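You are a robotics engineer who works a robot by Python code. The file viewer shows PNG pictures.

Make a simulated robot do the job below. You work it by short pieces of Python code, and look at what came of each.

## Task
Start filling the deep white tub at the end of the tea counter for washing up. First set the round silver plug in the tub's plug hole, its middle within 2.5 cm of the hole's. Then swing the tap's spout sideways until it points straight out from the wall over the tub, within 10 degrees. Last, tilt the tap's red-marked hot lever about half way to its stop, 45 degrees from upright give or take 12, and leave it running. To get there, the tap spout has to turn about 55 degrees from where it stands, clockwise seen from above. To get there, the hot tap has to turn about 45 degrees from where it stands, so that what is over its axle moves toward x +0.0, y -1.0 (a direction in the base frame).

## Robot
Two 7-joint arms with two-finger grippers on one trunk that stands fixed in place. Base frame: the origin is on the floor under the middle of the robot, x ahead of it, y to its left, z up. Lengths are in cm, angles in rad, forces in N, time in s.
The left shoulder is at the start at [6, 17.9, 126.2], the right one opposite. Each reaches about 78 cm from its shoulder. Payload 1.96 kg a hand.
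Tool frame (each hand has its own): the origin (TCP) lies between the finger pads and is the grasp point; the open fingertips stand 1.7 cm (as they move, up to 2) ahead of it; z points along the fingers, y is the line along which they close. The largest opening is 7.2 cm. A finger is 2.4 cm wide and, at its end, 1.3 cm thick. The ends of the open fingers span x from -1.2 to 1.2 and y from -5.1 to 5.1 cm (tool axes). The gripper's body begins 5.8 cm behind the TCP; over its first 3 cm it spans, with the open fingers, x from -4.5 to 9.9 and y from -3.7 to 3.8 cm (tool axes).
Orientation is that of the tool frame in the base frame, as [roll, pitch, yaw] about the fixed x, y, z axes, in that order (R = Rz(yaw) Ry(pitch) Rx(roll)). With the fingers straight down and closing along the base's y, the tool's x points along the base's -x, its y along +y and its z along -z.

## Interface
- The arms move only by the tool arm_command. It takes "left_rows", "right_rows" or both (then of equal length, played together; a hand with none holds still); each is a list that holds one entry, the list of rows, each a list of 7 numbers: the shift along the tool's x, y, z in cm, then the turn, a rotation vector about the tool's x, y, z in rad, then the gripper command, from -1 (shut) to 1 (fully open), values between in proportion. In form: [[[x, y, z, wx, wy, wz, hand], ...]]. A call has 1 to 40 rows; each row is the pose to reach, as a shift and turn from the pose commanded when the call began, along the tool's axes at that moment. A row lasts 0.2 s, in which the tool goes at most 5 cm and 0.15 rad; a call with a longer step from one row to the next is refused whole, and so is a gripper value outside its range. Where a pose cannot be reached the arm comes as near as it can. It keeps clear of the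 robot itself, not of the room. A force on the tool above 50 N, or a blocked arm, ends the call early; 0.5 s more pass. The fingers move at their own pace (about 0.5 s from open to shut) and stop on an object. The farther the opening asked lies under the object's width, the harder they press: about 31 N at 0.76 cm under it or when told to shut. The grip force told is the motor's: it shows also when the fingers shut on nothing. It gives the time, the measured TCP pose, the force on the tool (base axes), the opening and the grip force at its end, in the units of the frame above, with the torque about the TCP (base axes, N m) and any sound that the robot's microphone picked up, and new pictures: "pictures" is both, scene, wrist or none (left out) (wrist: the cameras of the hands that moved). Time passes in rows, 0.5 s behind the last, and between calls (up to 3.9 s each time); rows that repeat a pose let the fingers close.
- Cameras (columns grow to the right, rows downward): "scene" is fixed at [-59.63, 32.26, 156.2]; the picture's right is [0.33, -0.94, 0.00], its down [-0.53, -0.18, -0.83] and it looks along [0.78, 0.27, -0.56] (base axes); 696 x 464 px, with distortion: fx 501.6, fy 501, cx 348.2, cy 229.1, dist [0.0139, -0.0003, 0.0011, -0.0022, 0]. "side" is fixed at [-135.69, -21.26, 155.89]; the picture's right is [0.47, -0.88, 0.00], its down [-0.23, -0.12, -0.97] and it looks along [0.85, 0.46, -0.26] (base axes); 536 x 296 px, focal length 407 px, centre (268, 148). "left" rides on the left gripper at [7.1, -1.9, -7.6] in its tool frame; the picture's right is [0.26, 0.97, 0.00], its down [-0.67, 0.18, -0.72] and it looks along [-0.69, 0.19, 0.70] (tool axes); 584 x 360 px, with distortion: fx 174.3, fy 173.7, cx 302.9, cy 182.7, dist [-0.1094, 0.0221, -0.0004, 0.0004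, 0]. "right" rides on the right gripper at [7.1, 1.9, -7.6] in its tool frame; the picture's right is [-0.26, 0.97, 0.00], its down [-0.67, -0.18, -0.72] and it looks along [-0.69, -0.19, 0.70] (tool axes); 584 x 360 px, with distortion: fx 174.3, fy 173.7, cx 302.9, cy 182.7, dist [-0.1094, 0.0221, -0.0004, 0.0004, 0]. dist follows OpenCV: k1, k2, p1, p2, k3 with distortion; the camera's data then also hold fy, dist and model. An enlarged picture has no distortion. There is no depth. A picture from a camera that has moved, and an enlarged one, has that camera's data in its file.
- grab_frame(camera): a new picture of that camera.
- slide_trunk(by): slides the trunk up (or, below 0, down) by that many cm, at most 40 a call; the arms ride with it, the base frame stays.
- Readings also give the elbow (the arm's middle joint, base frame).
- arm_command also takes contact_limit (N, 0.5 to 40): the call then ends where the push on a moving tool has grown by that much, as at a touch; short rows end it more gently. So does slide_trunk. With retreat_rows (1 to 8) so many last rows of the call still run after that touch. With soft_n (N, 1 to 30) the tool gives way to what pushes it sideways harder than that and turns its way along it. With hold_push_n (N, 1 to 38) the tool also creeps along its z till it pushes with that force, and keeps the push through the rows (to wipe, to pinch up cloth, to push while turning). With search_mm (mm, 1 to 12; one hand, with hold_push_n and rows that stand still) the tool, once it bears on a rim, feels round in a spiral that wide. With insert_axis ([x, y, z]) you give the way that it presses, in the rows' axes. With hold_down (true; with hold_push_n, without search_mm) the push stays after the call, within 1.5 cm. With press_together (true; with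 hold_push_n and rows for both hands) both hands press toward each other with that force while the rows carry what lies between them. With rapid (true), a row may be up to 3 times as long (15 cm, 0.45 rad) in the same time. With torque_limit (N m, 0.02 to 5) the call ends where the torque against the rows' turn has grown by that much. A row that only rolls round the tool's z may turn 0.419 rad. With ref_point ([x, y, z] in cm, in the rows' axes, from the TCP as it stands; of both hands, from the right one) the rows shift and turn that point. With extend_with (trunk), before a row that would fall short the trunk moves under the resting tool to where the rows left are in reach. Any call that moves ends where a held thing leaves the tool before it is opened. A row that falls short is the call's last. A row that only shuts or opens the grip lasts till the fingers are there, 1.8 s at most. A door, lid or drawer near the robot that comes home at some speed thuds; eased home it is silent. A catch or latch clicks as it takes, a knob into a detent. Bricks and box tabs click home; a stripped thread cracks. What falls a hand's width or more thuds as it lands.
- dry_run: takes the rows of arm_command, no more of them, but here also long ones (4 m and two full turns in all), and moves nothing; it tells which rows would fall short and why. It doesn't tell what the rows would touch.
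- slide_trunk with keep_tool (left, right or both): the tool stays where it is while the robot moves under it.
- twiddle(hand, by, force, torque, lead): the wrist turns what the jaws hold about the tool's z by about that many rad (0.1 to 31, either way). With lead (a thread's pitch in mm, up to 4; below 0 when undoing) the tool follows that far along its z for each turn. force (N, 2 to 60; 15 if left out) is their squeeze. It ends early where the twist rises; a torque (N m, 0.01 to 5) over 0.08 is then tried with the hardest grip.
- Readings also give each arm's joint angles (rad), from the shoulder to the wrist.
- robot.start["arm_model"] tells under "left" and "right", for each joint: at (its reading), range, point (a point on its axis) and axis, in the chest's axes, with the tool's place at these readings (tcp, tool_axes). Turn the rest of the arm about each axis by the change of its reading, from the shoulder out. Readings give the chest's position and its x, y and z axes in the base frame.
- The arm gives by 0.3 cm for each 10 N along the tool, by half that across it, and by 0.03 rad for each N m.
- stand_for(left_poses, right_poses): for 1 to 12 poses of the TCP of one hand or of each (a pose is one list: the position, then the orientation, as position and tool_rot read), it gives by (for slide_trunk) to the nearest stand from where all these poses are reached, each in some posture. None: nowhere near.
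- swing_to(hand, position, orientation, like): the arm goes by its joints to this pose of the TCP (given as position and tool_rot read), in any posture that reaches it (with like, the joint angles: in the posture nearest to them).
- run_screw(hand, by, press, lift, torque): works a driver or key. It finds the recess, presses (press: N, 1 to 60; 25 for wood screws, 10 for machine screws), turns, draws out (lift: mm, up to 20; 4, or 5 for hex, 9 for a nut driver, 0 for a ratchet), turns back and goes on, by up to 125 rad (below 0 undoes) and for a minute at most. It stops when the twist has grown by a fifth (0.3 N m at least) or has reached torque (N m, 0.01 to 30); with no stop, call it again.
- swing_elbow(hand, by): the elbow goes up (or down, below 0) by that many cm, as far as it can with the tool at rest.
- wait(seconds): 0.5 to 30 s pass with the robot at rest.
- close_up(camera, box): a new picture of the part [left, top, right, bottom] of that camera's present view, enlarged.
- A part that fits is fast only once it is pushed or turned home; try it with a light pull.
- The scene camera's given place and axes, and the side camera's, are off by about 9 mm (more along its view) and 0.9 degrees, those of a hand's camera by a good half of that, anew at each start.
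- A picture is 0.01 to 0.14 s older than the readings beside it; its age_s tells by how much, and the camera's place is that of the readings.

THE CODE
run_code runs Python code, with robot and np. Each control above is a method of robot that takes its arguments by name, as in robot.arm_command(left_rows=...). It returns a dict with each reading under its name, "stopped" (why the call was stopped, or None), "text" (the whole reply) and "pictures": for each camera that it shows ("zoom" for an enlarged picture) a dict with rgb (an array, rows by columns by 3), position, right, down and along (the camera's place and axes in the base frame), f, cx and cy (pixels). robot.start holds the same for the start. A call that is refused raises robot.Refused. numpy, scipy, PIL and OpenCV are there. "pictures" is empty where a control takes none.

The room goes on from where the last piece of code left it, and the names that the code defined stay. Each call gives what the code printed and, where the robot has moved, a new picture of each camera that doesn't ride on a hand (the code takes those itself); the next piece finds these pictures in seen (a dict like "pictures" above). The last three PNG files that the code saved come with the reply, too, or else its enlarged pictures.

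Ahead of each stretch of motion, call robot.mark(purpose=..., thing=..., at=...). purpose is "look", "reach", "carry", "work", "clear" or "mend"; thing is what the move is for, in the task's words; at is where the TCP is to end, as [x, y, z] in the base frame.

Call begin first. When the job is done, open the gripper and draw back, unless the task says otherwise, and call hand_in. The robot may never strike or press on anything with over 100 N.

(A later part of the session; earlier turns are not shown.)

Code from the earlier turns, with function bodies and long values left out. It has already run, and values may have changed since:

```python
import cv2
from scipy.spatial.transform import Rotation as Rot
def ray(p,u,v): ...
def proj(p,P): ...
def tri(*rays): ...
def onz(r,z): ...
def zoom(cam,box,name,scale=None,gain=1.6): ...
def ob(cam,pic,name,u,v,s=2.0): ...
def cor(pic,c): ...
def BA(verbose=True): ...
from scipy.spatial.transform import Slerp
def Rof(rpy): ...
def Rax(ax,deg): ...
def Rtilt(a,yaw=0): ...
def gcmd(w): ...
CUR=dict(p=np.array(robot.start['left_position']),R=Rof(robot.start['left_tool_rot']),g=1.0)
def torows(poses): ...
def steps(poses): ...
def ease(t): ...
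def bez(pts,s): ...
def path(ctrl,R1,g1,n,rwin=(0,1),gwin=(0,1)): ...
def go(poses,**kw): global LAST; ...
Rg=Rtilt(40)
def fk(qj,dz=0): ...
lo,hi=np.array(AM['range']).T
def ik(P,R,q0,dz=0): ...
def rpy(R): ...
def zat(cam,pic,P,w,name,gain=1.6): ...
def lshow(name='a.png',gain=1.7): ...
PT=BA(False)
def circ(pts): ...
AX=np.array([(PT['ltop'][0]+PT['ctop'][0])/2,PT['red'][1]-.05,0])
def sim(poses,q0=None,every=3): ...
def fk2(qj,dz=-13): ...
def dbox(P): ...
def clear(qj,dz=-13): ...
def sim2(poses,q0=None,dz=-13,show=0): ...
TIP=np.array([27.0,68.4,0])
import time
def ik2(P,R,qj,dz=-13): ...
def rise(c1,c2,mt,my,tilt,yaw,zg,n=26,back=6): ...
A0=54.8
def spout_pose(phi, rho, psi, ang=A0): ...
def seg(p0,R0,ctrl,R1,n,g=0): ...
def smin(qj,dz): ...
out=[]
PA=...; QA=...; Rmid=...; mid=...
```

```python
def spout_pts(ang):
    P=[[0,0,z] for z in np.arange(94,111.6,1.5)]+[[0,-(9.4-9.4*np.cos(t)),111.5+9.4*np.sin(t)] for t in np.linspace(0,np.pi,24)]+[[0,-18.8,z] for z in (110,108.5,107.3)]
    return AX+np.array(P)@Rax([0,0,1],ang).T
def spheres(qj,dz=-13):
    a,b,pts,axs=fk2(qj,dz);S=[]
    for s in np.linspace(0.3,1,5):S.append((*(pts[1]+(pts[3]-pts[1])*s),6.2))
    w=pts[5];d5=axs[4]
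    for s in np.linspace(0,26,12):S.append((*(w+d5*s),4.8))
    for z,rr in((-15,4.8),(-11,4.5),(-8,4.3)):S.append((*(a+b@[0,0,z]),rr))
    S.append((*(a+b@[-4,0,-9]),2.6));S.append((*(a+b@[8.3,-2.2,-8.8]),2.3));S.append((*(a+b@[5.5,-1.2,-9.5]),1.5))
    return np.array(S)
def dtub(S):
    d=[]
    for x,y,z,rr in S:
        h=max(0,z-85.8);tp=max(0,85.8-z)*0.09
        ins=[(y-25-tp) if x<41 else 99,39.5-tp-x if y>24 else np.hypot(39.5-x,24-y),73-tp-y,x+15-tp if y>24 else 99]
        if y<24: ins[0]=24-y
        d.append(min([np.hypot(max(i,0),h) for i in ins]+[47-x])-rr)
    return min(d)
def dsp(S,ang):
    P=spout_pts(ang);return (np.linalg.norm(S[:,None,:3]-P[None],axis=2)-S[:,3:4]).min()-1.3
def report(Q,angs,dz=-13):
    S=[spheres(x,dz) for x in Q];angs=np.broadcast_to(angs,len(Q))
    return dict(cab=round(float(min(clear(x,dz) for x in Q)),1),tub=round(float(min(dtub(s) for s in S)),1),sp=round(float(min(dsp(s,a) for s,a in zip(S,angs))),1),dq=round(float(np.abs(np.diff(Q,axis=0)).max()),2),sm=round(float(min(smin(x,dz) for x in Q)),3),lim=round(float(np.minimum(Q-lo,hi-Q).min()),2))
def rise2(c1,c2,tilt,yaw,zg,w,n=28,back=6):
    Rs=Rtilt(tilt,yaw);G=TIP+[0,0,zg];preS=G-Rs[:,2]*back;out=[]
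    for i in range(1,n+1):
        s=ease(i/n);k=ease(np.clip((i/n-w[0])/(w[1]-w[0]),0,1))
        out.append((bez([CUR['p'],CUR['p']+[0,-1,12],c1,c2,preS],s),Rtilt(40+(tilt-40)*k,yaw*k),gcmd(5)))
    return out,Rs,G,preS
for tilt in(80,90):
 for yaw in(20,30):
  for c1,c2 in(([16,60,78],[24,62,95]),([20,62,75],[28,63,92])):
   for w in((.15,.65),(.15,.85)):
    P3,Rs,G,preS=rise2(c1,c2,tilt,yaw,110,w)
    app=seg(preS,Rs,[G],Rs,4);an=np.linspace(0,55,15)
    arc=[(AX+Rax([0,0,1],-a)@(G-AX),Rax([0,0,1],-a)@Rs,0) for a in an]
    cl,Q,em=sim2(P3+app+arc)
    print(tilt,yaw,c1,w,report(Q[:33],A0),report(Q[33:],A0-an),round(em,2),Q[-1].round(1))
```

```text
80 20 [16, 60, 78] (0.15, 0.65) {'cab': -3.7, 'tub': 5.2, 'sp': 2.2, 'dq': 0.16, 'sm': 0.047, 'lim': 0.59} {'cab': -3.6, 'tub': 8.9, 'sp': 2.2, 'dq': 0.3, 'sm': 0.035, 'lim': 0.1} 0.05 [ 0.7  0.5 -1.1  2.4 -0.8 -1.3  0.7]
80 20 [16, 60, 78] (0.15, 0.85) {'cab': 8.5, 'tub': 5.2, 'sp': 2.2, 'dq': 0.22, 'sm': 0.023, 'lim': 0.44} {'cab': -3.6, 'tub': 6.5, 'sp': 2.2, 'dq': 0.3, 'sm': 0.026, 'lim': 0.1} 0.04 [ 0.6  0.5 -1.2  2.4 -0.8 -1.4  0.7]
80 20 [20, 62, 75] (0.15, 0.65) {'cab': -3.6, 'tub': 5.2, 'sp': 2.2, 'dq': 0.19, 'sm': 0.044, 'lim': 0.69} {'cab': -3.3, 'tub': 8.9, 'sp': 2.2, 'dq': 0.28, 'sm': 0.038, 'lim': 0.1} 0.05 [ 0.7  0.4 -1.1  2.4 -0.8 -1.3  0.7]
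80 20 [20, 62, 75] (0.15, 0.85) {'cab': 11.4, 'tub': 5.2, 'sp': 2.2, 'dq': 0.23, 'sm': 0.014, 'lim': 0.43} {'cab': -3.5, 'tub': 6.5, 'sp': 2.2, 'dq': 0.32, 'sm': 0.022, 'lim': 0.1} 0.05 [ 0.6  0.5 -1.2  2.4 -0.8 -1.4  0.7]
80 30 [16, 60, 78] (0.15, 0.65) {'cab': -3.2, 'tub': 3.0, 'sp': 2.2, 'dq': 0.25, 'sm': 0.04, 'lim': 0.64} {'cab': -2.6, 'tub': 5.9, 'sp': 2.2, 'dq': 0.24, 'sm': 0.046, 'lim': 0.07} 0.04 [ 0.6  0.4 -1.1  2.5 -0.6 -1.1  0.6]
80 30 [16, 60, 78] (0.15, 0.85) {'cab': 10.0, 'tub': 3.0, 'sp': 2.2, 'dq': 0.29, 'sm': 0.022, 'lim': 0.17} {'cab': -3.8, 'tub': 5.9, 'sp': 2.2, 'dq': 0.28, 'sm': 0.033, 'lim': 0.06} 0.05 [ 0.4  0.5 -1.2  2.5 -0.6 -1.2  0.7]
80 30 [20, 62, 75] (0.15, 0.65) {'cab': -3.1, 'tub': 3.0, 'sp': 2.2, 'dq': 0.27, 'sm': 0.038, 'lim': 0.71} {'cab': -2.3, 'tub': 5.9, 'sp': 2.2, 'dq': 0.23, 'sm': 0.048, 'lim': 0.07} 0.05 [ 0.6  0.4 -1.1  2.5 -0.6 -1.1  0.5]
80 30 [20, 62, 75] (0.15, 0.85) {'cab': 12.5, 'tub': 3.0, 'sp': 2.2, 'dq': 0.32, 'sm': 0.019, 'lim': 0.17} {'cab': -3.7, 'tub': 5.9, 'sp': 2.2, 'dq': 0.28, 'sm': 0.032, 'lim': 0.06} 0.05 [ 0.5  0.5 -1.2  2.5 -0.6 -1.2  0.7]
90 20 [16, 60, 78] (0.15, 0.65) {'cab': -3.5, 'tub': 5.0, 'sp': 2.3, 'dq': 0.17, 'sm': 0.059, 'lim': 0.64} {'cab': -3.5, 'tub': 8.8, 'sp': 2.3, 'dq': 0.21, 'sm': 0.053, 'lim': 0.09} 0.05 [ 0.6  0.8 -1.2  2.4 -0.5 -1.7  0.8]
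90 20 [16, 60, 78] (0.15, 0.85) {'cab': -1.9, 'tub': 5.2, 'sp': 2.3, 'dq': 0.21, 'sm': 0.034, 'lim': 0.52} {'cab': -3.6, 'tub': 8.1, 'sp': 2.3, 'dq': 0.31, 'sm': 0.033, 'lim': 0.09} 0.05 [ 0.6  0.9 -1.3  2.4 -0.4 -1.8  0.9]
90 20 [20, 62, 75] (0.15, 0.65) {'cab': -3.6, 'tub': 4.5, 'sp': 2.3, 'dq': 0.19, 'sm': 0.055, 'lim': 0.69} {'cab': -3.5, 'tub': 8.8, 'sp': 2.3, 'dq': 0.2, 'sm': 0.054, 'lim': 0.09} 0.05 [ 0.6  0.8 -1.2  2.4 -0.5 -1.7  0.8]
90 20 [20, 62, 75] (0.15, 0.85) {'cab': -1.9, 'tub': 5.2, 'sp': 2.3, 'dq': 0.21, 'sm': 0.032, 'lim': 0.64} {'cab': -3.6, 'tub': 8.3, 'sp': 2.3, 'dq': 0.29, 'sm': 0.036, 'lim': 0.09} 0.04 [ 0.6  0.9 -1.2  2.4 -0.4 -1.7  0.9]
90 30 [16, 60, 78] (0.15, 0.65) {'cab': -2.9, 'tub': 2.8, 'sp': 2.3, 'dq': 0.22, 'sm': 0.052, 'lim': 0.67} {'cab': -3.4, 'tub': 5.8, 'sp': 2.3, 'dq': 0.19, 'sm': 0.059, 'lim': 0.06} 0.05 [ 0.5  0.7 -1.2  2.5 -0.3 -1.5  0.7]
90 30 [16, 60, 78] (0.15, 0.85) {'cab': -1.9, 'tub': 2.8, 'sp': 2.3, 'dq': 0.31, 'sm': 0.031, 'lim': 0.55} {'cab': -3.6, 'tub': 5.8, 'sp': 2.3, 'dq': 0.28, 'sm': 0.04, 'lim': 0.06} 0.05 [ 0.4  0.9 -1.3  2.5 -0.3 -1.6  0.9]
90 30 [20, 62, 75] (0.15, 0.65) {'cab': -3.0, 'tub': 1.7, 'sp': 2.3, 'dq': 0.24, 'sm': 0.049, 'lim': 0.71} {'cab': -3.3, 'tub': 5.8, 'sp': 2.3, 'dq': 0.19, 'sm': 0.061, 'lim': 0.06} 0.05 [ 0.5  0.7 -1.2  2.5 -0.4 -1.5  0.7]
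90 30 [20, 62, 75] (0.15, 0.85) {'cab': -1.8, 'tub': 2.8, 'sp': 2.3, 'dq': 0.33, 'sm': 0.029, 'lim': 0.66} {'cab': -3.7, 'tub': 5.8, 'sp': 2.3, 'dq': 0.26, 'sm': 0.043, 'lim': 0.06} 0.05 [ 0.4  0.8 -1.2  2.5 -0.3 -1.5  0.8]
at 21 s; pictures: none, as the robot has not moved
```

```python
def build(x):
    c1=x[0:3];c2=x[3:6];mt1,my1,mt2,my2,tilt,y0,y1,zg=x[6:14]
    Rs=Rtilt(tilt,y0);G=TIP+[0,0,zg];preS=G-Rs[:,2]*6;P3=[];n=24
    for i in range(1,n+1):
        s=ease(i/n);ty=bez([[40,0],[40,0],[mt1,my1],[mt2,my2],[tilt,y0]],s)
        P3.append((bez([CUR['p'],CUR['p']+[0,-1,12],c1,c2,preS],s),Rtilt(*ty),gcmd(5)))
    app=seg(preS,Rs,[G],Rs,3);an=np.linspace(0,55,10)
    arc=[(AX+Rax([0,0,1],-a)@(G-AX),Rtilt(tilt,y0+(y1-y0)*a/55),0) for a in an]
    return P3,app,arc,np.r_[[A0]*(n+4),A0-an]
def swivel(qj,d,dz=-13):
    P,R,_,_=fk2(qj,dz)
    a,b,pts,axs=fk2(qj,dz);J=np.vstack([np.cross(axs,(a-pts)/100).T,axs.T*0.2]);nv=np.linalg.svd(J)[2][-1]
    return ik2(P,R,qj+nv*np.sign(nv[2])*d,dz)[0]
def cost(x,full=False):
    P3,app,arc,angs=build(x);allp=P3+app+arc
    cl,Q,em=sim2(allp)
    sm=min(smin(q_,-13) for q_ in Q);dq=np.abs(np.diff(Q,axis=0));lim=np.minimum(Q-lo,hi-Q).min()
    L=sum(np.linalg.norm(a[0]-b[0])+10*Rot.from_matrix(a[1].T@b[1]).magnitude() for a,b in zip(P3,P3[1:]))
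    ymax=max(a[1] for a,_,_ in P3)
    c=0.1*L+0.3*dq.sum()+2*max(0,5.5-cl.min())+200*max(0,0.03-sm)+20*max(0,0.2-lim)+em+max(0,ymax-65)+0.02*abs(x[11]-x[12]-30)+0.03*max(0,15-x[11])
    if full: return c,L,report(Q,angs),Q
    return c
lb=np.array([2,52,72,2,55,90,0,-40,10,-40,35,-25,-45,109.]);ub=np.array([30,70,95,32,70,120,100,50,100,50,90,35,30,111.])
rng=np.random.default_rng(0);t0=time.time();pop=[]
while time.time()-t0<15:
    x=lb+(ub-lb)*rng.random(14);pop.append((cost(x),x))
pop.sort(key=lambda a:a[0]);print(len(pop),[round(a[0],1) for a in pop[:8]])
best=[]
for c,x in pop[:4]:
    t1=time.time()
    while time.time()-t1<9:
        y=np.clip(x+(ub-lb)*rng.normal(size=14)*0.08*(rng.random(14)<.5),lb,ub);cy=cost(y)
        if cy<c:c,x=cy,y
    best.append((c,x));o=cost(x,True);print(round(c,1),x.round(0),round(o[1]),o[2],o[3][-1].round(1))
```

```text
315 [np.float64(11.8), np.float64(13.2), np.float64(16.4), np.float64(17.4), np.float64(19.9), np.float64(19.9), np.float64(20.4), np.float64(20.7)]
9.7 [ 20.  64.  88.  22.  61.  92.  66.  36.  51.  26.  82.  15.  30. 111.] 68 {'cab': 7.1, 'tub': 5.2, 'sp': 2.2, 'dq': 0.13, 'sm': 0.049, 'lim': 0.27} [-0.2  1.4 -1.5  2.3  0.7  0.   0.8]
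11.2 [  5.  64.  72.  10.  65.  92. 100. -40.  40. -32.  90.   5.  24. 111.] 74 {'cab': 5.9, 'tub': 5.2, 'sp': 2.3, 'dq': 0.19, 'sm': 0.07, 'lim': 0.2} [-0.2  1.6 -1.5  2.4  0.3 -0.2  1.4]
10.5 [ 10.  68.  77.  11.  63.  90.  13.  14.  34.  22.  35.   5.  -2. 109.] 68 {'cab': 5.9, 'tub': 5.2, 'sp': -0.5, 'dq': 0.16, 'sm': 0.033, 'lim': 0.21} [ 1.2  0.1 -0.2  2.1 -0.2  0.4  0.3]
10.0 [ 13.  64.  84.  18.  62.  94.  68.  43.  52.  31.  85.  12.  26. 110.] 69 {'cab': 6.8, 'tub': 5.2, 'sp': 2.3, 'dq': 0.13, 'sm': 0.046, 'lim': 0.22} [-0.2  1.4 -1.5  2.3  0.7 -0.1  0.8]
at 21 s; pictures: none, as the robot has not moved
```

```python
def rise3(c1,c2,tilt,yaw,zg,wt,wy,n=26,back=6):
    Rs=Rtilt(tilt,yaw);G=TIP+[0,0,zg];preS=G-Rs[:,2]*back;out=[]
    for i in range(1,n+1):
        s=ease(i/n);k=ease(np.clip((i/n-wt[0])/(wt[1]-wt[0]),0,1));k2=ease(np.clip((i/n-wy[0])/(wy[1]-wy[0]),0,1))
        out.append((bez([CUR['p'],CUR['p']+[0,-1,12],c1,c2,preS],s),Rtilt(40+(tilt-40)*k,yaw*k2),gcmd(5)))
    return out,Rs,G,preS
q00=np.array(LAST['left_joint angles'])
for tilt in(84,90):
 for yaw in(18,25):
  for wt,wy in(((.1,.9),(.1,.9)),((.1,1),(.1,.8)),((.1,1),(.1,1))):
    P3,Rs,G,preS=rise3([18,62,82],[26,62,96],tilt,yaw,110,wt,wy)
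    app=seg(preS,Rs,[G],Rs,4);an=np.linspace(0,55,15)
    arc=[(AX+Rax([0,0,1],-a)@(G-AX),Rs,0) for a in an]
    o=[]
    for dsw in(-.15,0,.15):
        cl,Q,em=sim2(P3+app+arc,swivel(q00,dsw));o.append(cl.min().round(1))
        if dsw==0: rep=report(Q,np.r_[[A0]*31,A0-an]);Ql=Q[-1]
    print(tilt,yaw,wt,wy,np.array(o),rep,Ql.round(1),fk2(Ql)[2][3].round(0))
```

```text
84 18 (0.1, 0.9) (0.1, 0.9) [-1.5 -3.4 -3.8] {'cab': -3.4, 'tub': 5.2, 'sp': 2.3, 'dq': 0.23, 'sm': 0.019, 'lim': 0.15} [-0.1  1.  -1.4  2.4  0.8 -0.5  0.4] [ 29.  18. 128.]
84 18 (0.1, 1) (0.1, 0.8) [ 1.1 -1.5 -3.2] {'cab': -1.5, 'tub': 5.2, 'sp': 2.3, 'dq': 0.14, 'sm': 0.039, 'lim': 0.15} [-0.2  1.1 -1.4  2.4  0.7 -0.4  0.6] [ 31.  17. 125.]
84 18 (0.1, 1) (0.1, 1) [ 1.1 -1.6 -3.4] {'cab': -1.6, 'tub': 5.2, 'sp': 2.3, 'dq': 0.12, 'sm': 0.04, 'lim': 0.15} [-0.2  1.1 -1.4  2.4  0.7 -0.4  0.6] [ 31.  17. 125.]
84 25 (0.1, 0.9) (0.1, 0.9) [ 4.6  1.7 -3.7] {'cab': 1.7, 'tub': 4.8, 'sp': 2.3, 'dq': 0.31, 'sm': 0.023, 'lim': 0.21} [-0.2  1.2 -1.4  2.4  1.  -0.3  0.4] [ 32.  16. 122.]
84 25 (0.1, 1) (0.1, 0.8) [6.1 4.7 2.2] {'cab': 4.7, 'tub': 4.8, 'sp': 2.3, 'dq': 0.18, 'sm': 0.036, 'lim': 0.21} [-0.2  1.3 -1.5  2.4  0.8 -0.2  0.6] [ 32.  16. 119.]
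84 25 (0.1, 1) (0.1, 1) [6.1 4.5 1.6] {'cab': 4.5, 'tub': 4.8, 'sp': 2.3, 'dq': 0.16, 'sm': 0.039, 'lim': 0.21} [-0.2  1.3 -1.5  2.4  0.8 -0.2  0.6] [ 32.  16. 119.]
90 18 (0.1, 0.9) (0.1, 0.9) [ 1.4 -1.8 -3.7] {'cab': -1.8, 'tub': 5.2, 'sp': 2.3, 'dq': 0.24, 'sm': 0.025, 'lim': 0.15} [-0.1  1.1 -1.3  2.4  0.8 -0.6  0.5] [ 30.  18. 125.]
90 18 (0.1, 1) (0.1, 0.8) [ 5.4  2.2 -2.2] {'cab': 2.2, 'tub': 5.2, 'sp': 2.3, 'dq': 0.2, 'sm': 0.026, 'lim': 0.15} [-0.2  1.2 -1.4  2.4  0.8 -0.5  0.7] [ 32.  17. 121.]
90 18 (0.1, 1) (0.1, 1) [ 5.   1.6 -2. ] {'cab': 1.6, 'tub': 5.2, 'sp': 2.3, 'dq': 0.17, 'sm': 0.023, 'lim': 0.15} [-0.2  1.2 -1.4  2.4  0.8 -0.5  0.6] [ 32.  17. 122.]
90 25 (0.1, 0.9) (0.1, 0.9) [ 8.5 -1.8 -3.5] {'cab': -1.8, 'tub': 4.7, 'sp': 2.3, 'dq': 0.34, 'sm': 0.021, 'lim': 0.22} [-0.2  1.2 -1.3  2.3  1.2 -0.5  0.2] [ 31.  17. 123.]
90 25 (0.1, 1) (0.1, 0.8) [10.8  9.1 -2.1] {'cab': 9.1, 'tub': 4.7, 'sp': 2.3, 'dq': 0.24, 'sm': 0.024, 'lim': 0.22} [-0.2  1.5 -1.4  2.3  1.  -0.2  0.6] [ 33.  15. 115.]
90 25 (0.1, 1) (0.1, 1) [10.1  8.1 -1.8] {'cab': 8.1, 'tub': 4.7, 'sp': 2.3, 'dq': 0.24, 'sm': 0.025, 'lim': 0.22} [-0.2  1.5 -1.4  2.3  1.  -0.2  0.6] [ 33.  16. 116.]
at 21 s; pictures: none, as the robot has not moved
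```

```python
QS=[swivel(q00,d) for d in(-.2,0,.2)]
def cost(x,full=False):
    P3,app,arc,angs=build(x);allp=P3+app+arc
    R_=[sim2(allp,q_) for q_ in QS];cls=[a[0].min() for a in R_];cl,Q,em=R_[1]
    sm=min(smin(q_,-13) for q_ in Q);dq=np.abs(np.diff(Q,axis=0));lim=np.minimum(Q-lo,hi-Q).min()
    L=sum(np.linalg.norm(a[0]-b[0])+10*np.linalg.norm(cv2.Rodrigues(a[1].T@b[1])[0]) for a,b in zip(P3,P3[1:]))
    ymax=max(a[1] for a,_,_ in P3)
    c=0.1*L+0.3*dq.sum()+2*max(0,6-min(cls))+200*max(0,0.05-sm)+20*max(0,0.2-lim)+em+max(0,ymax-65)+0.04*abs(x[11]-x[12]-30)+0.04*max(0,25-x[11])
    if full: return c,L,report(Q,angs),Q,np.round(cls,1)
    return c
ub[12]=40;ub[13]=110.5
best2=[]
for c,x in (best[0],best[3]):
    x=np.clip(x,lb,ub);c=cost(x);t1=time.time()
    while time.time()-t1<27:
        y=np.clip(x+(ub-lb)*rng.normal(size=14)*0.06*(rng.random(14)<.4),lb,ub);cy=cost(y)
        if cy<c:c,x=cy,y
    best2.append((c,x));o=cost(x,True);print(round(c,1),x.round(1),round(o[1]),o[2],o[3][-1].round(1),o[4])
```

```text
10.6 [ 19.6  65.3  85.2  24.3  62.   90.   58.   45.4  46.7  16.   78.9  27.6
  33.8 110.1] 68 {'cab': 7.5, 'tub': 3.9, 'sp': 2.1, 'dq': 0.13, 'sm': 0.055, 'lim': 0.32} [-0.2  1.4 -1.5  2.2  0.5  0.2  1. ] [6.6 7.5 6.6]
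10.7 [ 19.6  67.6  85.3  16.9  63.1  91.4  68.5  40.2  40.5  25.6  83.7  27.8
  26.7 110. ] 69 {'cab': 7.4, 'tub': 3.7, 'sp': 2.2, 'dq': 0.13, 'sm': 0.052, 'lim': 0.23} [-0.2  1.4 -1.5  2.3  0.6 -0.1  0.9] [7.  7.4 6.6]
at 21 s; pictures: none, as the robot has not moved
```

```python
xb=min(best2,key=lambda a:a[0])[1]
P3,app,arc,angs=build(xb)
cl,Q,em=sim2(P3+app+arc,show=3)
HUB=np.array([5.55,79.2,91.1]);LD=(PT['ltop']-HUB)/np.linalg.norm(PT['ltop']-HUB);print(LD,np.linalg.norm(PT['ltop']-HUB))
def lever_pose(th,a,beta,k=1.0,rr=7.0):
    X=Rax([1,0,0],th);G=HUB+X@(LD*rr)
    aa=np.radians(a+k*th);b=np.radians(beta);z=np.array([np.sin(b),np.cos(b)*np.sin(aa),-np.cos(b)*np.cos(aa)])
    y=np.cross(X@LD,z);y/=np.linalg.norm(y)
    return G,np.array([np.cross(y,z),y,z]).T
Pe,Re=arc[-1][:2]
for a,k in((55,1),(65,1),(75,.5),(85,0)):
  for beta in(10,20,30):
    G,Rl=lever_pose(0,a,beta,k);preL=G-Rl[:,2]*5
    PL=seg(Pe,Re,[Pe-Re[:,2]*8+[0,0,-3],[-4,52,100],preL-Rl[:,2]*6,preL],Rl,20)+seg(preL,Rl,[G],Rl,3)
    la=[lever_pose(t,a,beta,k)+(0,) for t in np.linspace(0,45,10)]
    c2,Q2,em=sim2(PL+la,Q[-1])
    print(a,k,beta,report(Q2[:24],0),report(Q2[24:],0),round(em,2),Q2[-1].round(1),fk2(Q2[23])[2][3].round(0))
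```

```text
[12. 51. 60.] [ 0.49  1.92 -0.46  1.66  0.37 -0.71  1.  ] cl 20.9 elbow [ 27.  31. 101.] wrist [12. 39. 74.]
[13. 52. 66.] [ 0.46  1.73 -0.49  1.84  0.37 -0.68  1.02] cl 17.5 elbow [ 29.  31. 106.] wrist [14. 40. 80.]
[15. 56. 74.] [ 0.36  1.49 -0.59  1.96  0.49 -0.45  0.99] cl 10.6 elbow [ 31.  29. 113.] wrist [19. 43. 87.]
[19. 60. 82.] [ 0.14  1.4  -0.85  1.94  0.68 -0.08  0.94] cl 7.5 elbow [ 32.  24. 115.] wrist [25. 46. 94.]
[23. 62. 91.] [-0.04  1.43 -1.13  1.89  0.7   0.22  0.97] cl 7.9 elbow [ 33.  20. 115.] wrist [ 30.  48. 102.]
[ 26.  63. 100.] [-0.17  1.47 -1.36  1.85  0.63  0.38  1.01] cl 9.0 elbow [ 33.  17. 115.] wrist [ 33.  47. 108.]
[ 29.  63. 108.] [-0.21  1.56 -1.56  1.78  0.55  0.53  1.08] cl 10.8 elbow [ 33.  16. 113.] wrist [ 37.  47. 113.]
[ 30.  63. 111.] [-0.2   1.61 -1.65  1.72  0.51  0.6   1.12] cl 11.4 elbow [ 33.  16. 112.] wrist [ 38.  47. 115.]
[ 27.  68. 110.] [-0.02  1.61 -1.61  1.63  0.53  0.51  1.11] cl 11.7 elbow [ 33.  21. 112.] wrist [ 36.  52. 114.]
[ 24.  65. 110.] [-0.13  1.59 -1.6   1.81  0.53  0.46  1.08] cl 11.4 elbow [ 33.  18. 113.] wrist [ 33.  49. 114.]
[ 19.  62. 110.] [-0.23  1.55 -1.57  2.04  0.54  0.35  1.03] cl 10.3 elbow [ 33.  15. 114.] wrist [ 29.  46. 114.]
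[ 14.  61. 110.] [-0.23  1.47 -1.55  2.21  0.55  0.21  0.98] cl 8.4 elbow [ 33.  15. 116.] wrist [ 24.  45. 114.]
[ 12.  60. 110.] [-0.21  1.44 -1.54  2.25  0.54  0.15  0.96] cl 7.5 elbow [ 33.  16. 117.] wrist [ 22.  45. 114.]
[-0.14867156  0.00841403  0.98885083] 8.502212218299274
55 1 10 {'cab': -3.6, 'tub': 7.9, 'sp': 0.9, 'dq': 0.19, 'sm': 0.054, 'lim': 0.02} {'cab': 10.6, 'tub': 4.0, 'sp': 0.9, 'dq': 0.21, 'sm': 0.054, 'lim': 0.53} 1.67 [ 1.1  1.3 -0.7  1.7  0.2 -1.5  0.6] [ 14.  41. 126.]
55 1 20 {'cab': -3.5, 'tub': 7.9, 'sp': 1.9, 'dq': 0.22, 'sm': 0.071, 'lim': 0.02} {'cab': 13.0, 'tub': 3.6, 'sp': 1.9, 'dq': 0.16, 'sm': 0.074, 'lim': 0.42} 3.24 [ 1.2  1.3 -0.7  1.7 -0.  -1.6  0.5] [ 14.  42. 123.]
55 1 30 {'cab': -3.7, 'tub': 7.9, 'sp': 2.1, 'dq': 0.23, 'sm': 0.071, 'lim': 0.02} {'cab': 15.8, 'tub': 2.7, 'sp': 2.5, 'dq': 0.14, 'sm': 0.086, 'lim': 0.33} 4.47 [ 1.3  1.4 -0.7  1.6 -0.2 -1.7  0.5] [ 12.  43. 121.]
65 1 10 {'cab': -3.5, 'tub': 7.9, 'sp': 0.2, 'dq': 0.18, 'sm': 0.069, 'lim': 0.02} {'cab': 10.9, 'tub': 2.2, 'sp': 0.2, 'dq': 0.16, 'sm': 0.075, 'lim': 0.43} 2.41 [ 1.   1.5 -0.8  1.6  0.4 -1.6  0.7] [ 17.  41. 122.]
65 1 20 {'cab': -3.7, 'tub': 7.8, 'sp': 1.2, 'dq': 0.2, 'sm': 0.069, 'lim': 0.02} {'cab': 13.3, 'tub': 1.9, 'sp': 1.2, 'dq': 0.12, 'sm': 0.089, 'lim': 0.31} 3.84 [ 1.2  1.5 -0.7  1.5  0.2 -1.7  0.6] [ 16.  42. 121.]
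65 1 30 {'cab': -3.6, 'tub': 7.2, 'sp': 2.0, 'dq': 0.22, 'sm': 0.069, 'lim': 0.02} {'cab': 16.1, 'tub': 1.3, 'sp': 2.0, 'dq': 0.11, 'sm': 0.098, 'lim': 0.23} 4.92 [ 1.2  1.5 -0.8  1.5  0.  -1.8  0.5] [ 14.  43. 118.]
75 0.5 10 {'cab': -1.9, 'tub': 6.0, 'sp': 0.0, 'dq': 0.18, 'sm': 0.067, 'lim': 0.02} {'cab': 11.9, 'tub': 4.4, 'sp': 0.0, 'dq': 0.07, 'sm': 0.091, 'lim': 0.63} 2.77 [ 0.9  1.5 -0.9  1.7  0.4 -1.4  0.9] [ 20.  41. 118.]
75 0.5 20 {'cab': -2.2, 'tub': 5.9, 'sp': 1.1, 'dq': 0.2, 'sm': 0.067, 'lim': 0.02} {'cab': 14.4, 'tub': 4.0, 'sp': 1.1, 'dq': 0.06, 'sm': 0.104, 'lim': 0.48} 4.12 [ 1.   1.5 -0.9  1.7  0.2 -1.5  0.8] [ 18.  42. 117.]
75 0.5 30 {'cab': -2.5, 'tub': 5.5, 'sp': 1.7, 'dq': 0.23, 'sm': 0.068, 'lim': 0.02} {'cab': 17.0, 'tub': 3.1, 'sp': 1.7, 'dq': 0.07, 'sm': 0.109, 'lim': 0.34} 5.11 [ 1.1  1.6 -1.   1.6  0.1 -1.7  0.7] [ 15.  43. 115.]
85 0 10 {'cab': 1.4, 'tub': 4.0, 'sp': 1.1, 'dq': 0.19, 'sm': 0.065, 'lim': 0.02} {'cab': 13.2, 'tub': 4.0, 'sp': 1.1, 'dq': 0.03, 'sm': 0.098, 'lim': 0.74} 2.76 [ 0.7  1.6 -1.1  1.8  0.2 -1.2  1.2] [ 21.  40. 113.]
85 0 20 {'cab': 0.0, 'tub': 4.0, 'sp': 1.4, 'dq': 0.22, 'sm': 0.065, 'lim': 0.02} {'cab': 15.4, 'tub': 4.0, 'sp': 1.4, 'dq': 0.04, 'sm': 0.113, 'lim': 0.61} 4.07 [ 0.8  1.6 -1.2  1.8  0.1 -1.4  1. ] [ 19.  42. 112.]
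85 0 30 {'cab': -0.9, 'tub': 3.8, 'sp': 1.8, 'dq': 0.24, 'sm': 0.066, 'lim': 0.02} {'cab': 17.8, 'tub': 3.8, 'sp': 1.8, 'dq': 0.06, 'sm': 0.113, 'lim': 0.43} 5.02 [ 0.9  1.7 -1.2  1.7  0.1 -1.6  0.9] [ 16.  43. 112.]
at 21 s; pictures: none, as the robot has not moved
```

```python
xb=xb.copy();xb[10:14]=[80,30,32,110.0]
o=cost(xb,True);print(o[2],o[4])
P3,app,arc,angs=build(xb);print(steps(P3))
rel=[(CUR['p'],CUR['R'],gcmd(5))]
d=robot.dry_run(left_rows=[torows(rel+P3+app+arc)])['text'];print(d)
print('pred',o[3][24].round(2))
if 'every row' in d and min(o[4])>5 and steps(P3)[0]<5:
    robot.mark(purpose='clear',thing='round silver plug',at=[float(x) for x in CUR['p']])
    r=go(rel)
    robot.mark(purpose='reach',thing="tap's spout",at=[float(x) for x in app[-1][0]])
    r=go(P3)
    l7=lshow()
    lM=zat('left',l7,TIP+[0,0,109],200,'b.png',gain=2)
    sH=zoom('scene',[310,370,426,447],'c.png',gain=2)
```

```text
{'cab': 7.4, 'tub': 3.0, 'sp': 2.1, 'dq': 0.13, 'sm': 0.054, 'lim': 0.29} [6.9 7.4 6.7]
(np.float64(3.46), 0.065)
every row is in reach
pred [-0.18  1.65 -1.67  1.67  0.5   0.67  1.17]
t: 22.3
left_position: [12.02, 50.97, 57.85]
left_tool_rot: [3.138, 0.699, -1.576]
left_ft_force: [1.3, -0.4, -0.9]
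left_mean force: [-0.22, -0.06, -0.31]
left_ft_torque: [-0.01, 0.01, -0.03]
left_gripper_width: 4.98
left_finger_force: 0.1
left_joint angles: [0.503, 1.991, -0.464, 1.566, 0.398, -0.698, 0.972]
left_elbow: [25.98, 30.53, 99.44]
right_position: [38.5, -17.8, 90.13]
right_tool_rot: [-3.138, -0.003, 3.141]
right_ft_force: [-0.1, -0.1, 0.4]
right_mean force: [-0.02, 0.08, -0.02]
right_ft_torque: [0.02, 0.05, -0.03]
right_gripper_width: 7.19
right_finger_force: 0.0
right_joint angles: [0.209, 0.49, 0.223, 2.206, -0.237, 0.468, 0.199]
right_elbow: [21.51, -20.55, 135.41]
left joints allow a turn about the tool's z of: [0.0, -3.84]
trunk travel left (down, up): [-67.7, 31.3]
chest position: [0.13, 0.04, 113.21]
chest axes: [[1.0, 0.0, -0.0012], [0.0, 1.0, -0.0007], [0.0012, 0.0007, 1.0]]
err [ 0.09 -0.13  0.02] [0.   0.04 0.04]
t: 27.6
left_position: [29.87, 63.16, 111.3]
left_tool_rot: [-3.104, 1.392, -1.005]
left_ft_force: [0.9, 0.2, 0.3]
left_ft_torque: [0.03, -0.02, -0.02]
left_gripper_width: 4.98
left_finger_force: 0.2
left_joint angles: [-0.187, 1.63, -1.655, 1.686, 0.469, 0.658, 1.187]
left_elbow: [33.36, 16.09, 112.31]
right_position: [38.51, -17.8, 90.13]
right_tool_rot: [-3.138, -0.003, 3.141]
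right_ft_force: [-0.2, 0.2, -0.4]
right_ft_torque: [-0.01, 0.02, -0.02]
right_gripper_width: 7.19
right_finger_force: 0.1
right_joint angles: [0.209, 0.49, 0.222, 2.208, -0.237, 0.464, 0.201]
right_elbow: [21.51, -20.55, 135.41]
left joints allow a turn about the tool's z of: [5.236, -2.094]
trunk travel left (down, up): [-67.7, 31.3]
chest position: [0.13, 0.11, 113.26]
chest axes: [[1.0, 0.0, -0.002], [0.0, 1.0, -0.0007], [0.002, 0.0007, 1.0]]
err [-0.08 -0.12  0.26] [-0.01 -0.45  0.3 ]
b.png (359, 584, 3) 459.3
c.png (460, 696, 3) 3011.7
at 28 s; pictures: scene, side, a.png, b.png, c.png
```

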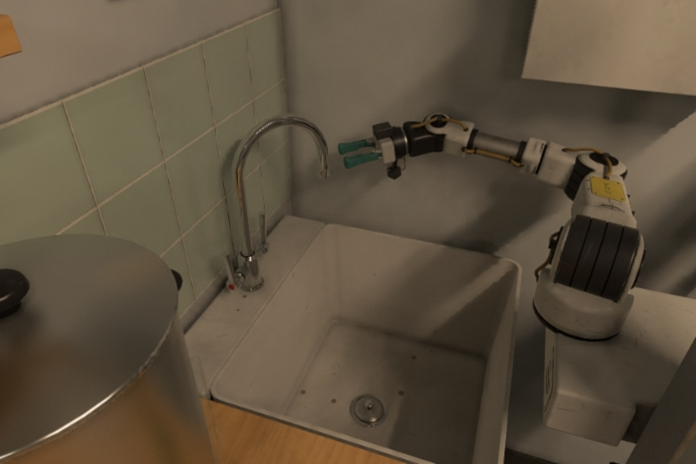

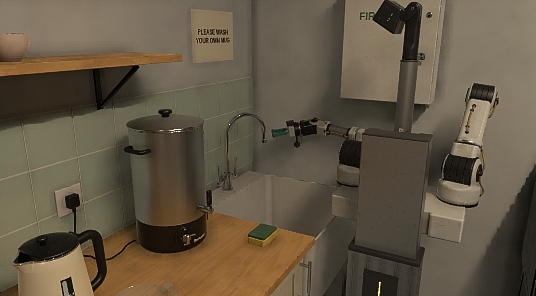

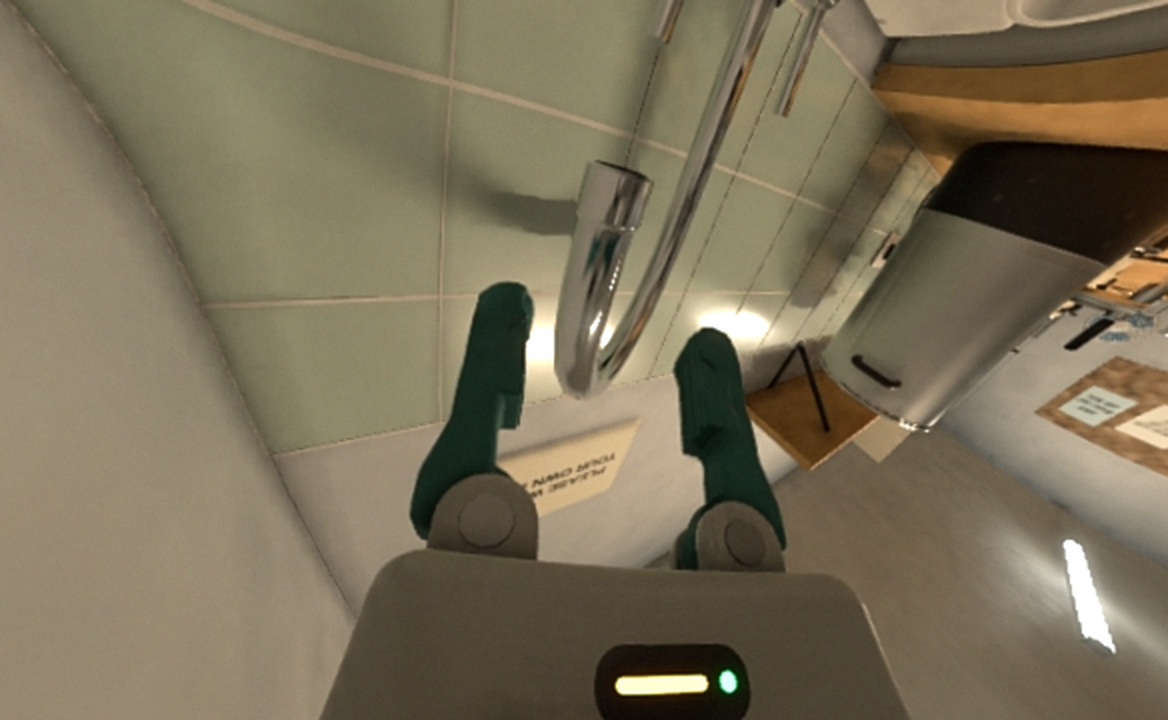

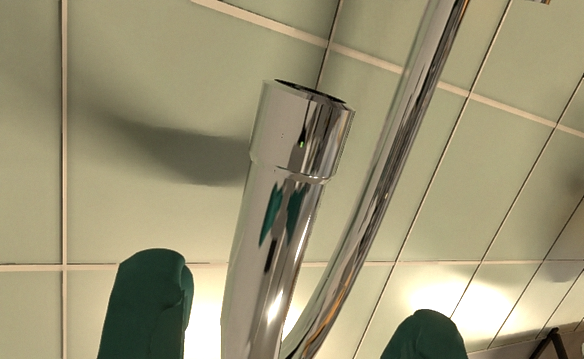

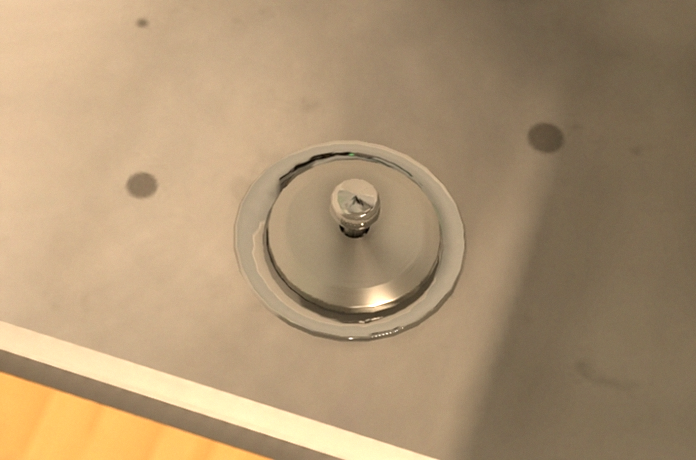

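```python
ob('left',lM,'tip',310,95,2);ob('left',l7,'ltop',784/2-.25,113/2-.25,1);ob('left',l7,'ctop',661/2-.25,41/2-.25,1)
PT=BA()
q=cor(lM,'left');D=(PT['tip']+[0,0,2.5]-q['position'])@q['along'];print('tube dia',np.hypot(326-249,186-165)*D/q['f'])
Pm=np.array(LAST['left_position']);Rm=Rof(LAST['left_tool_rot']);print(Rm.T@(np.r_[PT['tip'][:2],110]-Pm))
```

```text
scene [ 0.22 -0.08 -0.51] [-0.16 -0.12 -0.45]
side [-0.58  0.04 -0.31] [ 0.13  0.17 -0.56]
left [ 0.16  0.12 -0.37] [ 0.05 -0.5   0.25]
collar [11.57 79.17 94.17] +- [0.19 0.17 0.22] [('scene', 0.3), ('left', 0.5), ('side', 0.4), ('left', 0.4)]
ctop [19.23 79.27 99.37] +- [0.13 0.1  0.12] [('scene', 0.2), ('left', 0.4), ('side', 0.3), ('left', 0.7), ('left', 1.2)]
disc [ 5.41 77.75 85.91] +- [0.1  0.11 0.18] [('scene', 0.4), ('left', 1.1), ('side', 1.0), ('left', 2.2), ('left', 0.9)]
drain [11.6  51.86 55.06] +- [0.13 0.13 0.3 ] [('scene', 0.3), ('left', 1.0), ('left', 1.1)]
fL [  6.91  67.42 128.18] +- [0.22 0.17 0.16] [('scene', 0.2), ('side', 0.2)]
fR [  6.97  58.45 128.2 ] +- [0.23 0.16 0.16] [('scene', 0.2), ('side', 0.3)]
knob [ 5.46 77.65 87.98] +- [0.09 0.1  0.15] [('scene', 0.4), ('left', 1.5), ('side', 0.3), ('left', 1.1), ('left', 1.2), ('left', 0.9)]
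lcorner [39.26 84.16 85.66] +- [0.57 0.36 0.47] [('scene', 0.2), ('left', 0.7), ('side', 0.5)]
ltop [ 4.29 79.3  99.27] +- [0.1  0.08 0.13] [('scene', 0.4), ('left', 1.8), ('side', 0.5), ('left', 0.6), ('left', 1.7), ('left', 1.9)]
red [ 4.4  79.23 90.89] +- [0.1  0.1  0.15] [('scene', 0.5), ('left', 2.3), ('side', 0.8), ('left', 1.4), ('left', 1.4)]
sp1 [18.9  45.85 55.05] +- [0.14 0.13 0.32] [('scene', 0.1), ('left', 1.5), ('left', 1.5)]
sp2 [11.43 60.49 54.78] +- [0.09 0.13 0.17] [('scene', 0.7), ('left', 0.6), ('left', 2.5), ('left', 1.7)]
tip [ 27.22  68.51 106.19] +- [0.16 0.11 0.11] [('scene', 0.5), ('left', 1.4), ('side', 0.5), ('left', 1.3), ('left', 1.0)]
tube dia 2.3616117257231077
[ 0.22261106 -0.40115097  6.09735357]
at 28 s; pictures: none, as the robot has not moved
```

```python
AX=np.array([11.72,79.25,0]);TIP=np.r_[PT['tip'][:2],0]
bias=Pm-CUR['p'];bias[2]=0
Rs=CUR['R'];dz_=0.3
G=TIP+[0,0,110]-Rs[:,2]*dz_-bias
robot.mark(purpose='reach',thing="tap's spout",at=[float(x) for x in G])
PP=path([G],Rs,gcmd(5),6)+[(G,Rs,gcmd(2.0))]
r=go(PP)
l8=lshow()
```

```text
t: 29.7
left_position: [27.35, 68.28, 110.18]
left_tool_rot: [-3.113, 1.391, -1.012]
left_ft_force: [0.5, 0.5, 0.4]
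left_ft_torque: [0.01, -0.01, 0.01]
left_gripper_width: 1.98
left_finger_force: 0.1
left_joint angles: [-0.012, 1.625, -1.627, 1.585, 0.478, 0.578, 1.185]
left_elbow: [33.0, 21.02, 111.82]
right_position: [38.5, -17.79, 90.13]
right_tool_rot: [-3.138, -0.003, 3.141]
right_ft_force: [0.1, 0.1, 0.3]
right_ft_torque: [0.02, -0.01, 0.01]
right_gripper_width: 7.19
right_finger_force: 0.1
right_joint angles: [0.209, 0.492, 0.222, 2.208, -0.237, 0.464, 0.201]
right_elbow: [21.51, -20.55, 135.41]
left joints allow a turn about the tool's z of: [5.236, -2.094]
trunk travel left (down, up): [-67.7, 31.3]
chest position: [0.13, 0.12, 113.26]
chest axes: [[1.0, 0.0, -0.0019], [0.0, 1.0, -0.0008], [0.0019, 0.0008, 1.0]]
err [-0.1  -0.1   0.13] [-0.11 -0.4   0.4 ]
at 30 s; pictures: scene, side, a.png
```

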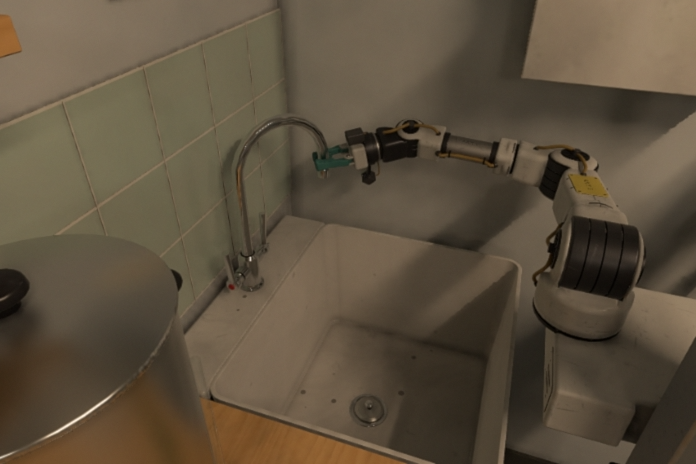

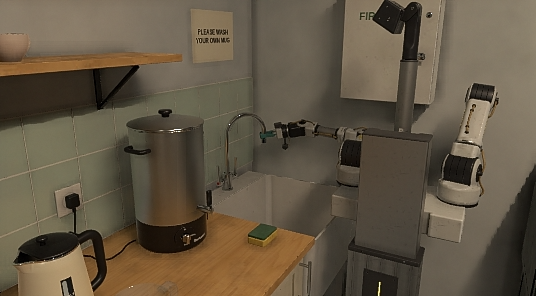

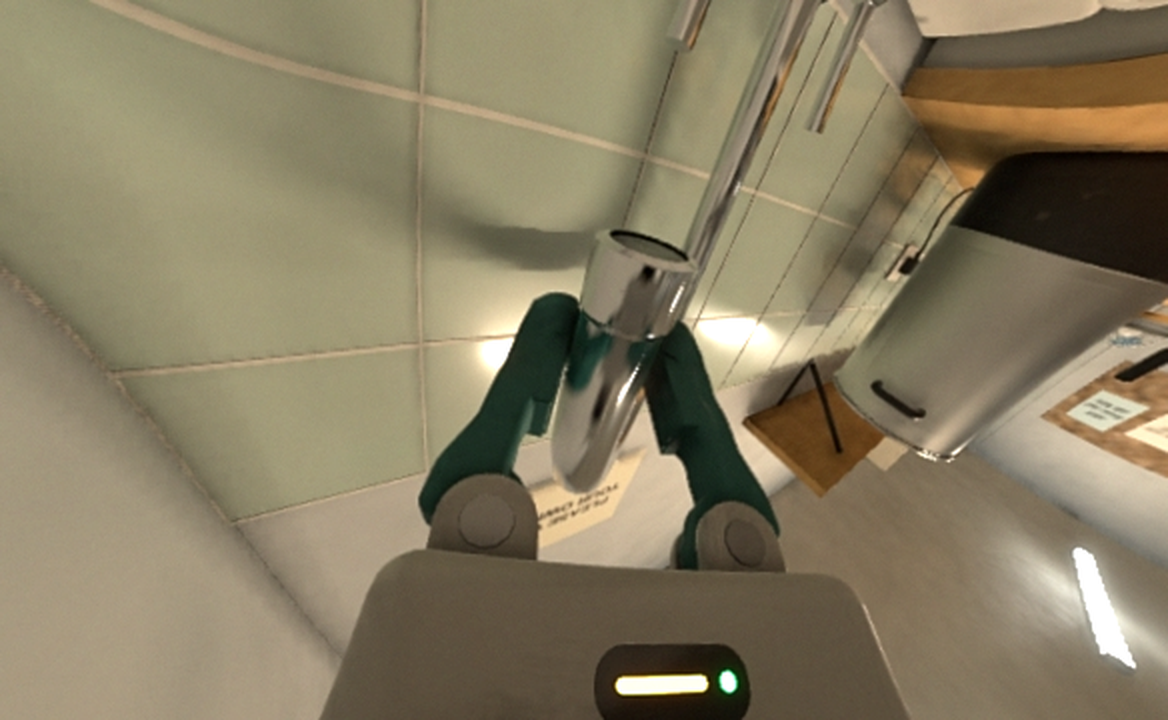

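```python
T0=TIP+[0,0,110];offs=CUR['p']-T0;A0=np.degrees(np.arctan2((TIP-AX)[0],-(TIP-AX)[1]));print(A0)
an=np.linspace(0,A0+0.5,38)[1:]
arc=[(AX+Rax([0,0,1],-a)@(T0-AX)+offs,Rtilt(80,30+2*a/55),gcmd(2.0)) for a in an]
cl,Q,em=sim2(arc);print(cl.min(),em,Q[-1].round(2),steps(arc))
if cl.min()>5:
    robot.mark(purpose='work',thing="tap's spout",at=[float(x) for x in arc[-1][0]])
    r=go(arc,contact_limit=18)
    l9=lshow()
    sK=zoom('scene',[220,105,400,225],'b.png',gain=1.7)
    dK=zoom('side',[215,100,315,160],'c.png',gain=1.7)
```

```text
55.2843642092258
7.340835800337686 0.0061431863049082516 [-0.22  1.43 -1.53  2.28  0.49  0.1   1.01] (np.float64(0.5), 0.001)
t: 37.5
left_position: [11.87, 60.24, 110.24]
left_tool_rot: [-3.129, 1.391, -0.999]
left_ft_force: [0.7, 0.9, -0.4]
left_ft_torque: [-0.06, -0.02, -0.04]
left_gripper_width: 1.98
left_finger_force: 0.3
left_joint angles: [-0.225, 1.414, -1.531, 2.292, 0.483, 0.086, 1.011]
left_elbow: [32.41, 15.29, 117.22]
right_position: [38.49, -17.8, 90.13]
right_tool_rot: [-3.138, -0.003, 3.141]
right_ft_force: [-0.1, 0.2, -0.4]
right_ft_torque: [-0.03, -0.02, 0.02]
right_gripper_width: 7.19
right_finger_force: 0.1
right_joint angles: [0.209, 0.492, 0.222, 2.206, -0.237, 0.464, 0.201]
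right_elbow: [21.51, -20.55, 135.41]
left joints allow a turn about the tool's z of: [5.76, -2.793]
trunk travel left (down, up): [-67.7, 31.3]
chest position: [0.09, 0.11, 113.26]
chest axes: [[1.0, 0.0, -0.0016], [0.0, 1.0, -0.0008], [0.0016, 0.0008, 1.0]]
err [ 0.08 -0.02  0.19] [-0.19 -0.27  0.02]
b.png (460, 696, 3) 1918.6
c.png (296, 536, 3) 2006.0
at 38 s; pictures: scene, side, a.png, b.png, c.png
```

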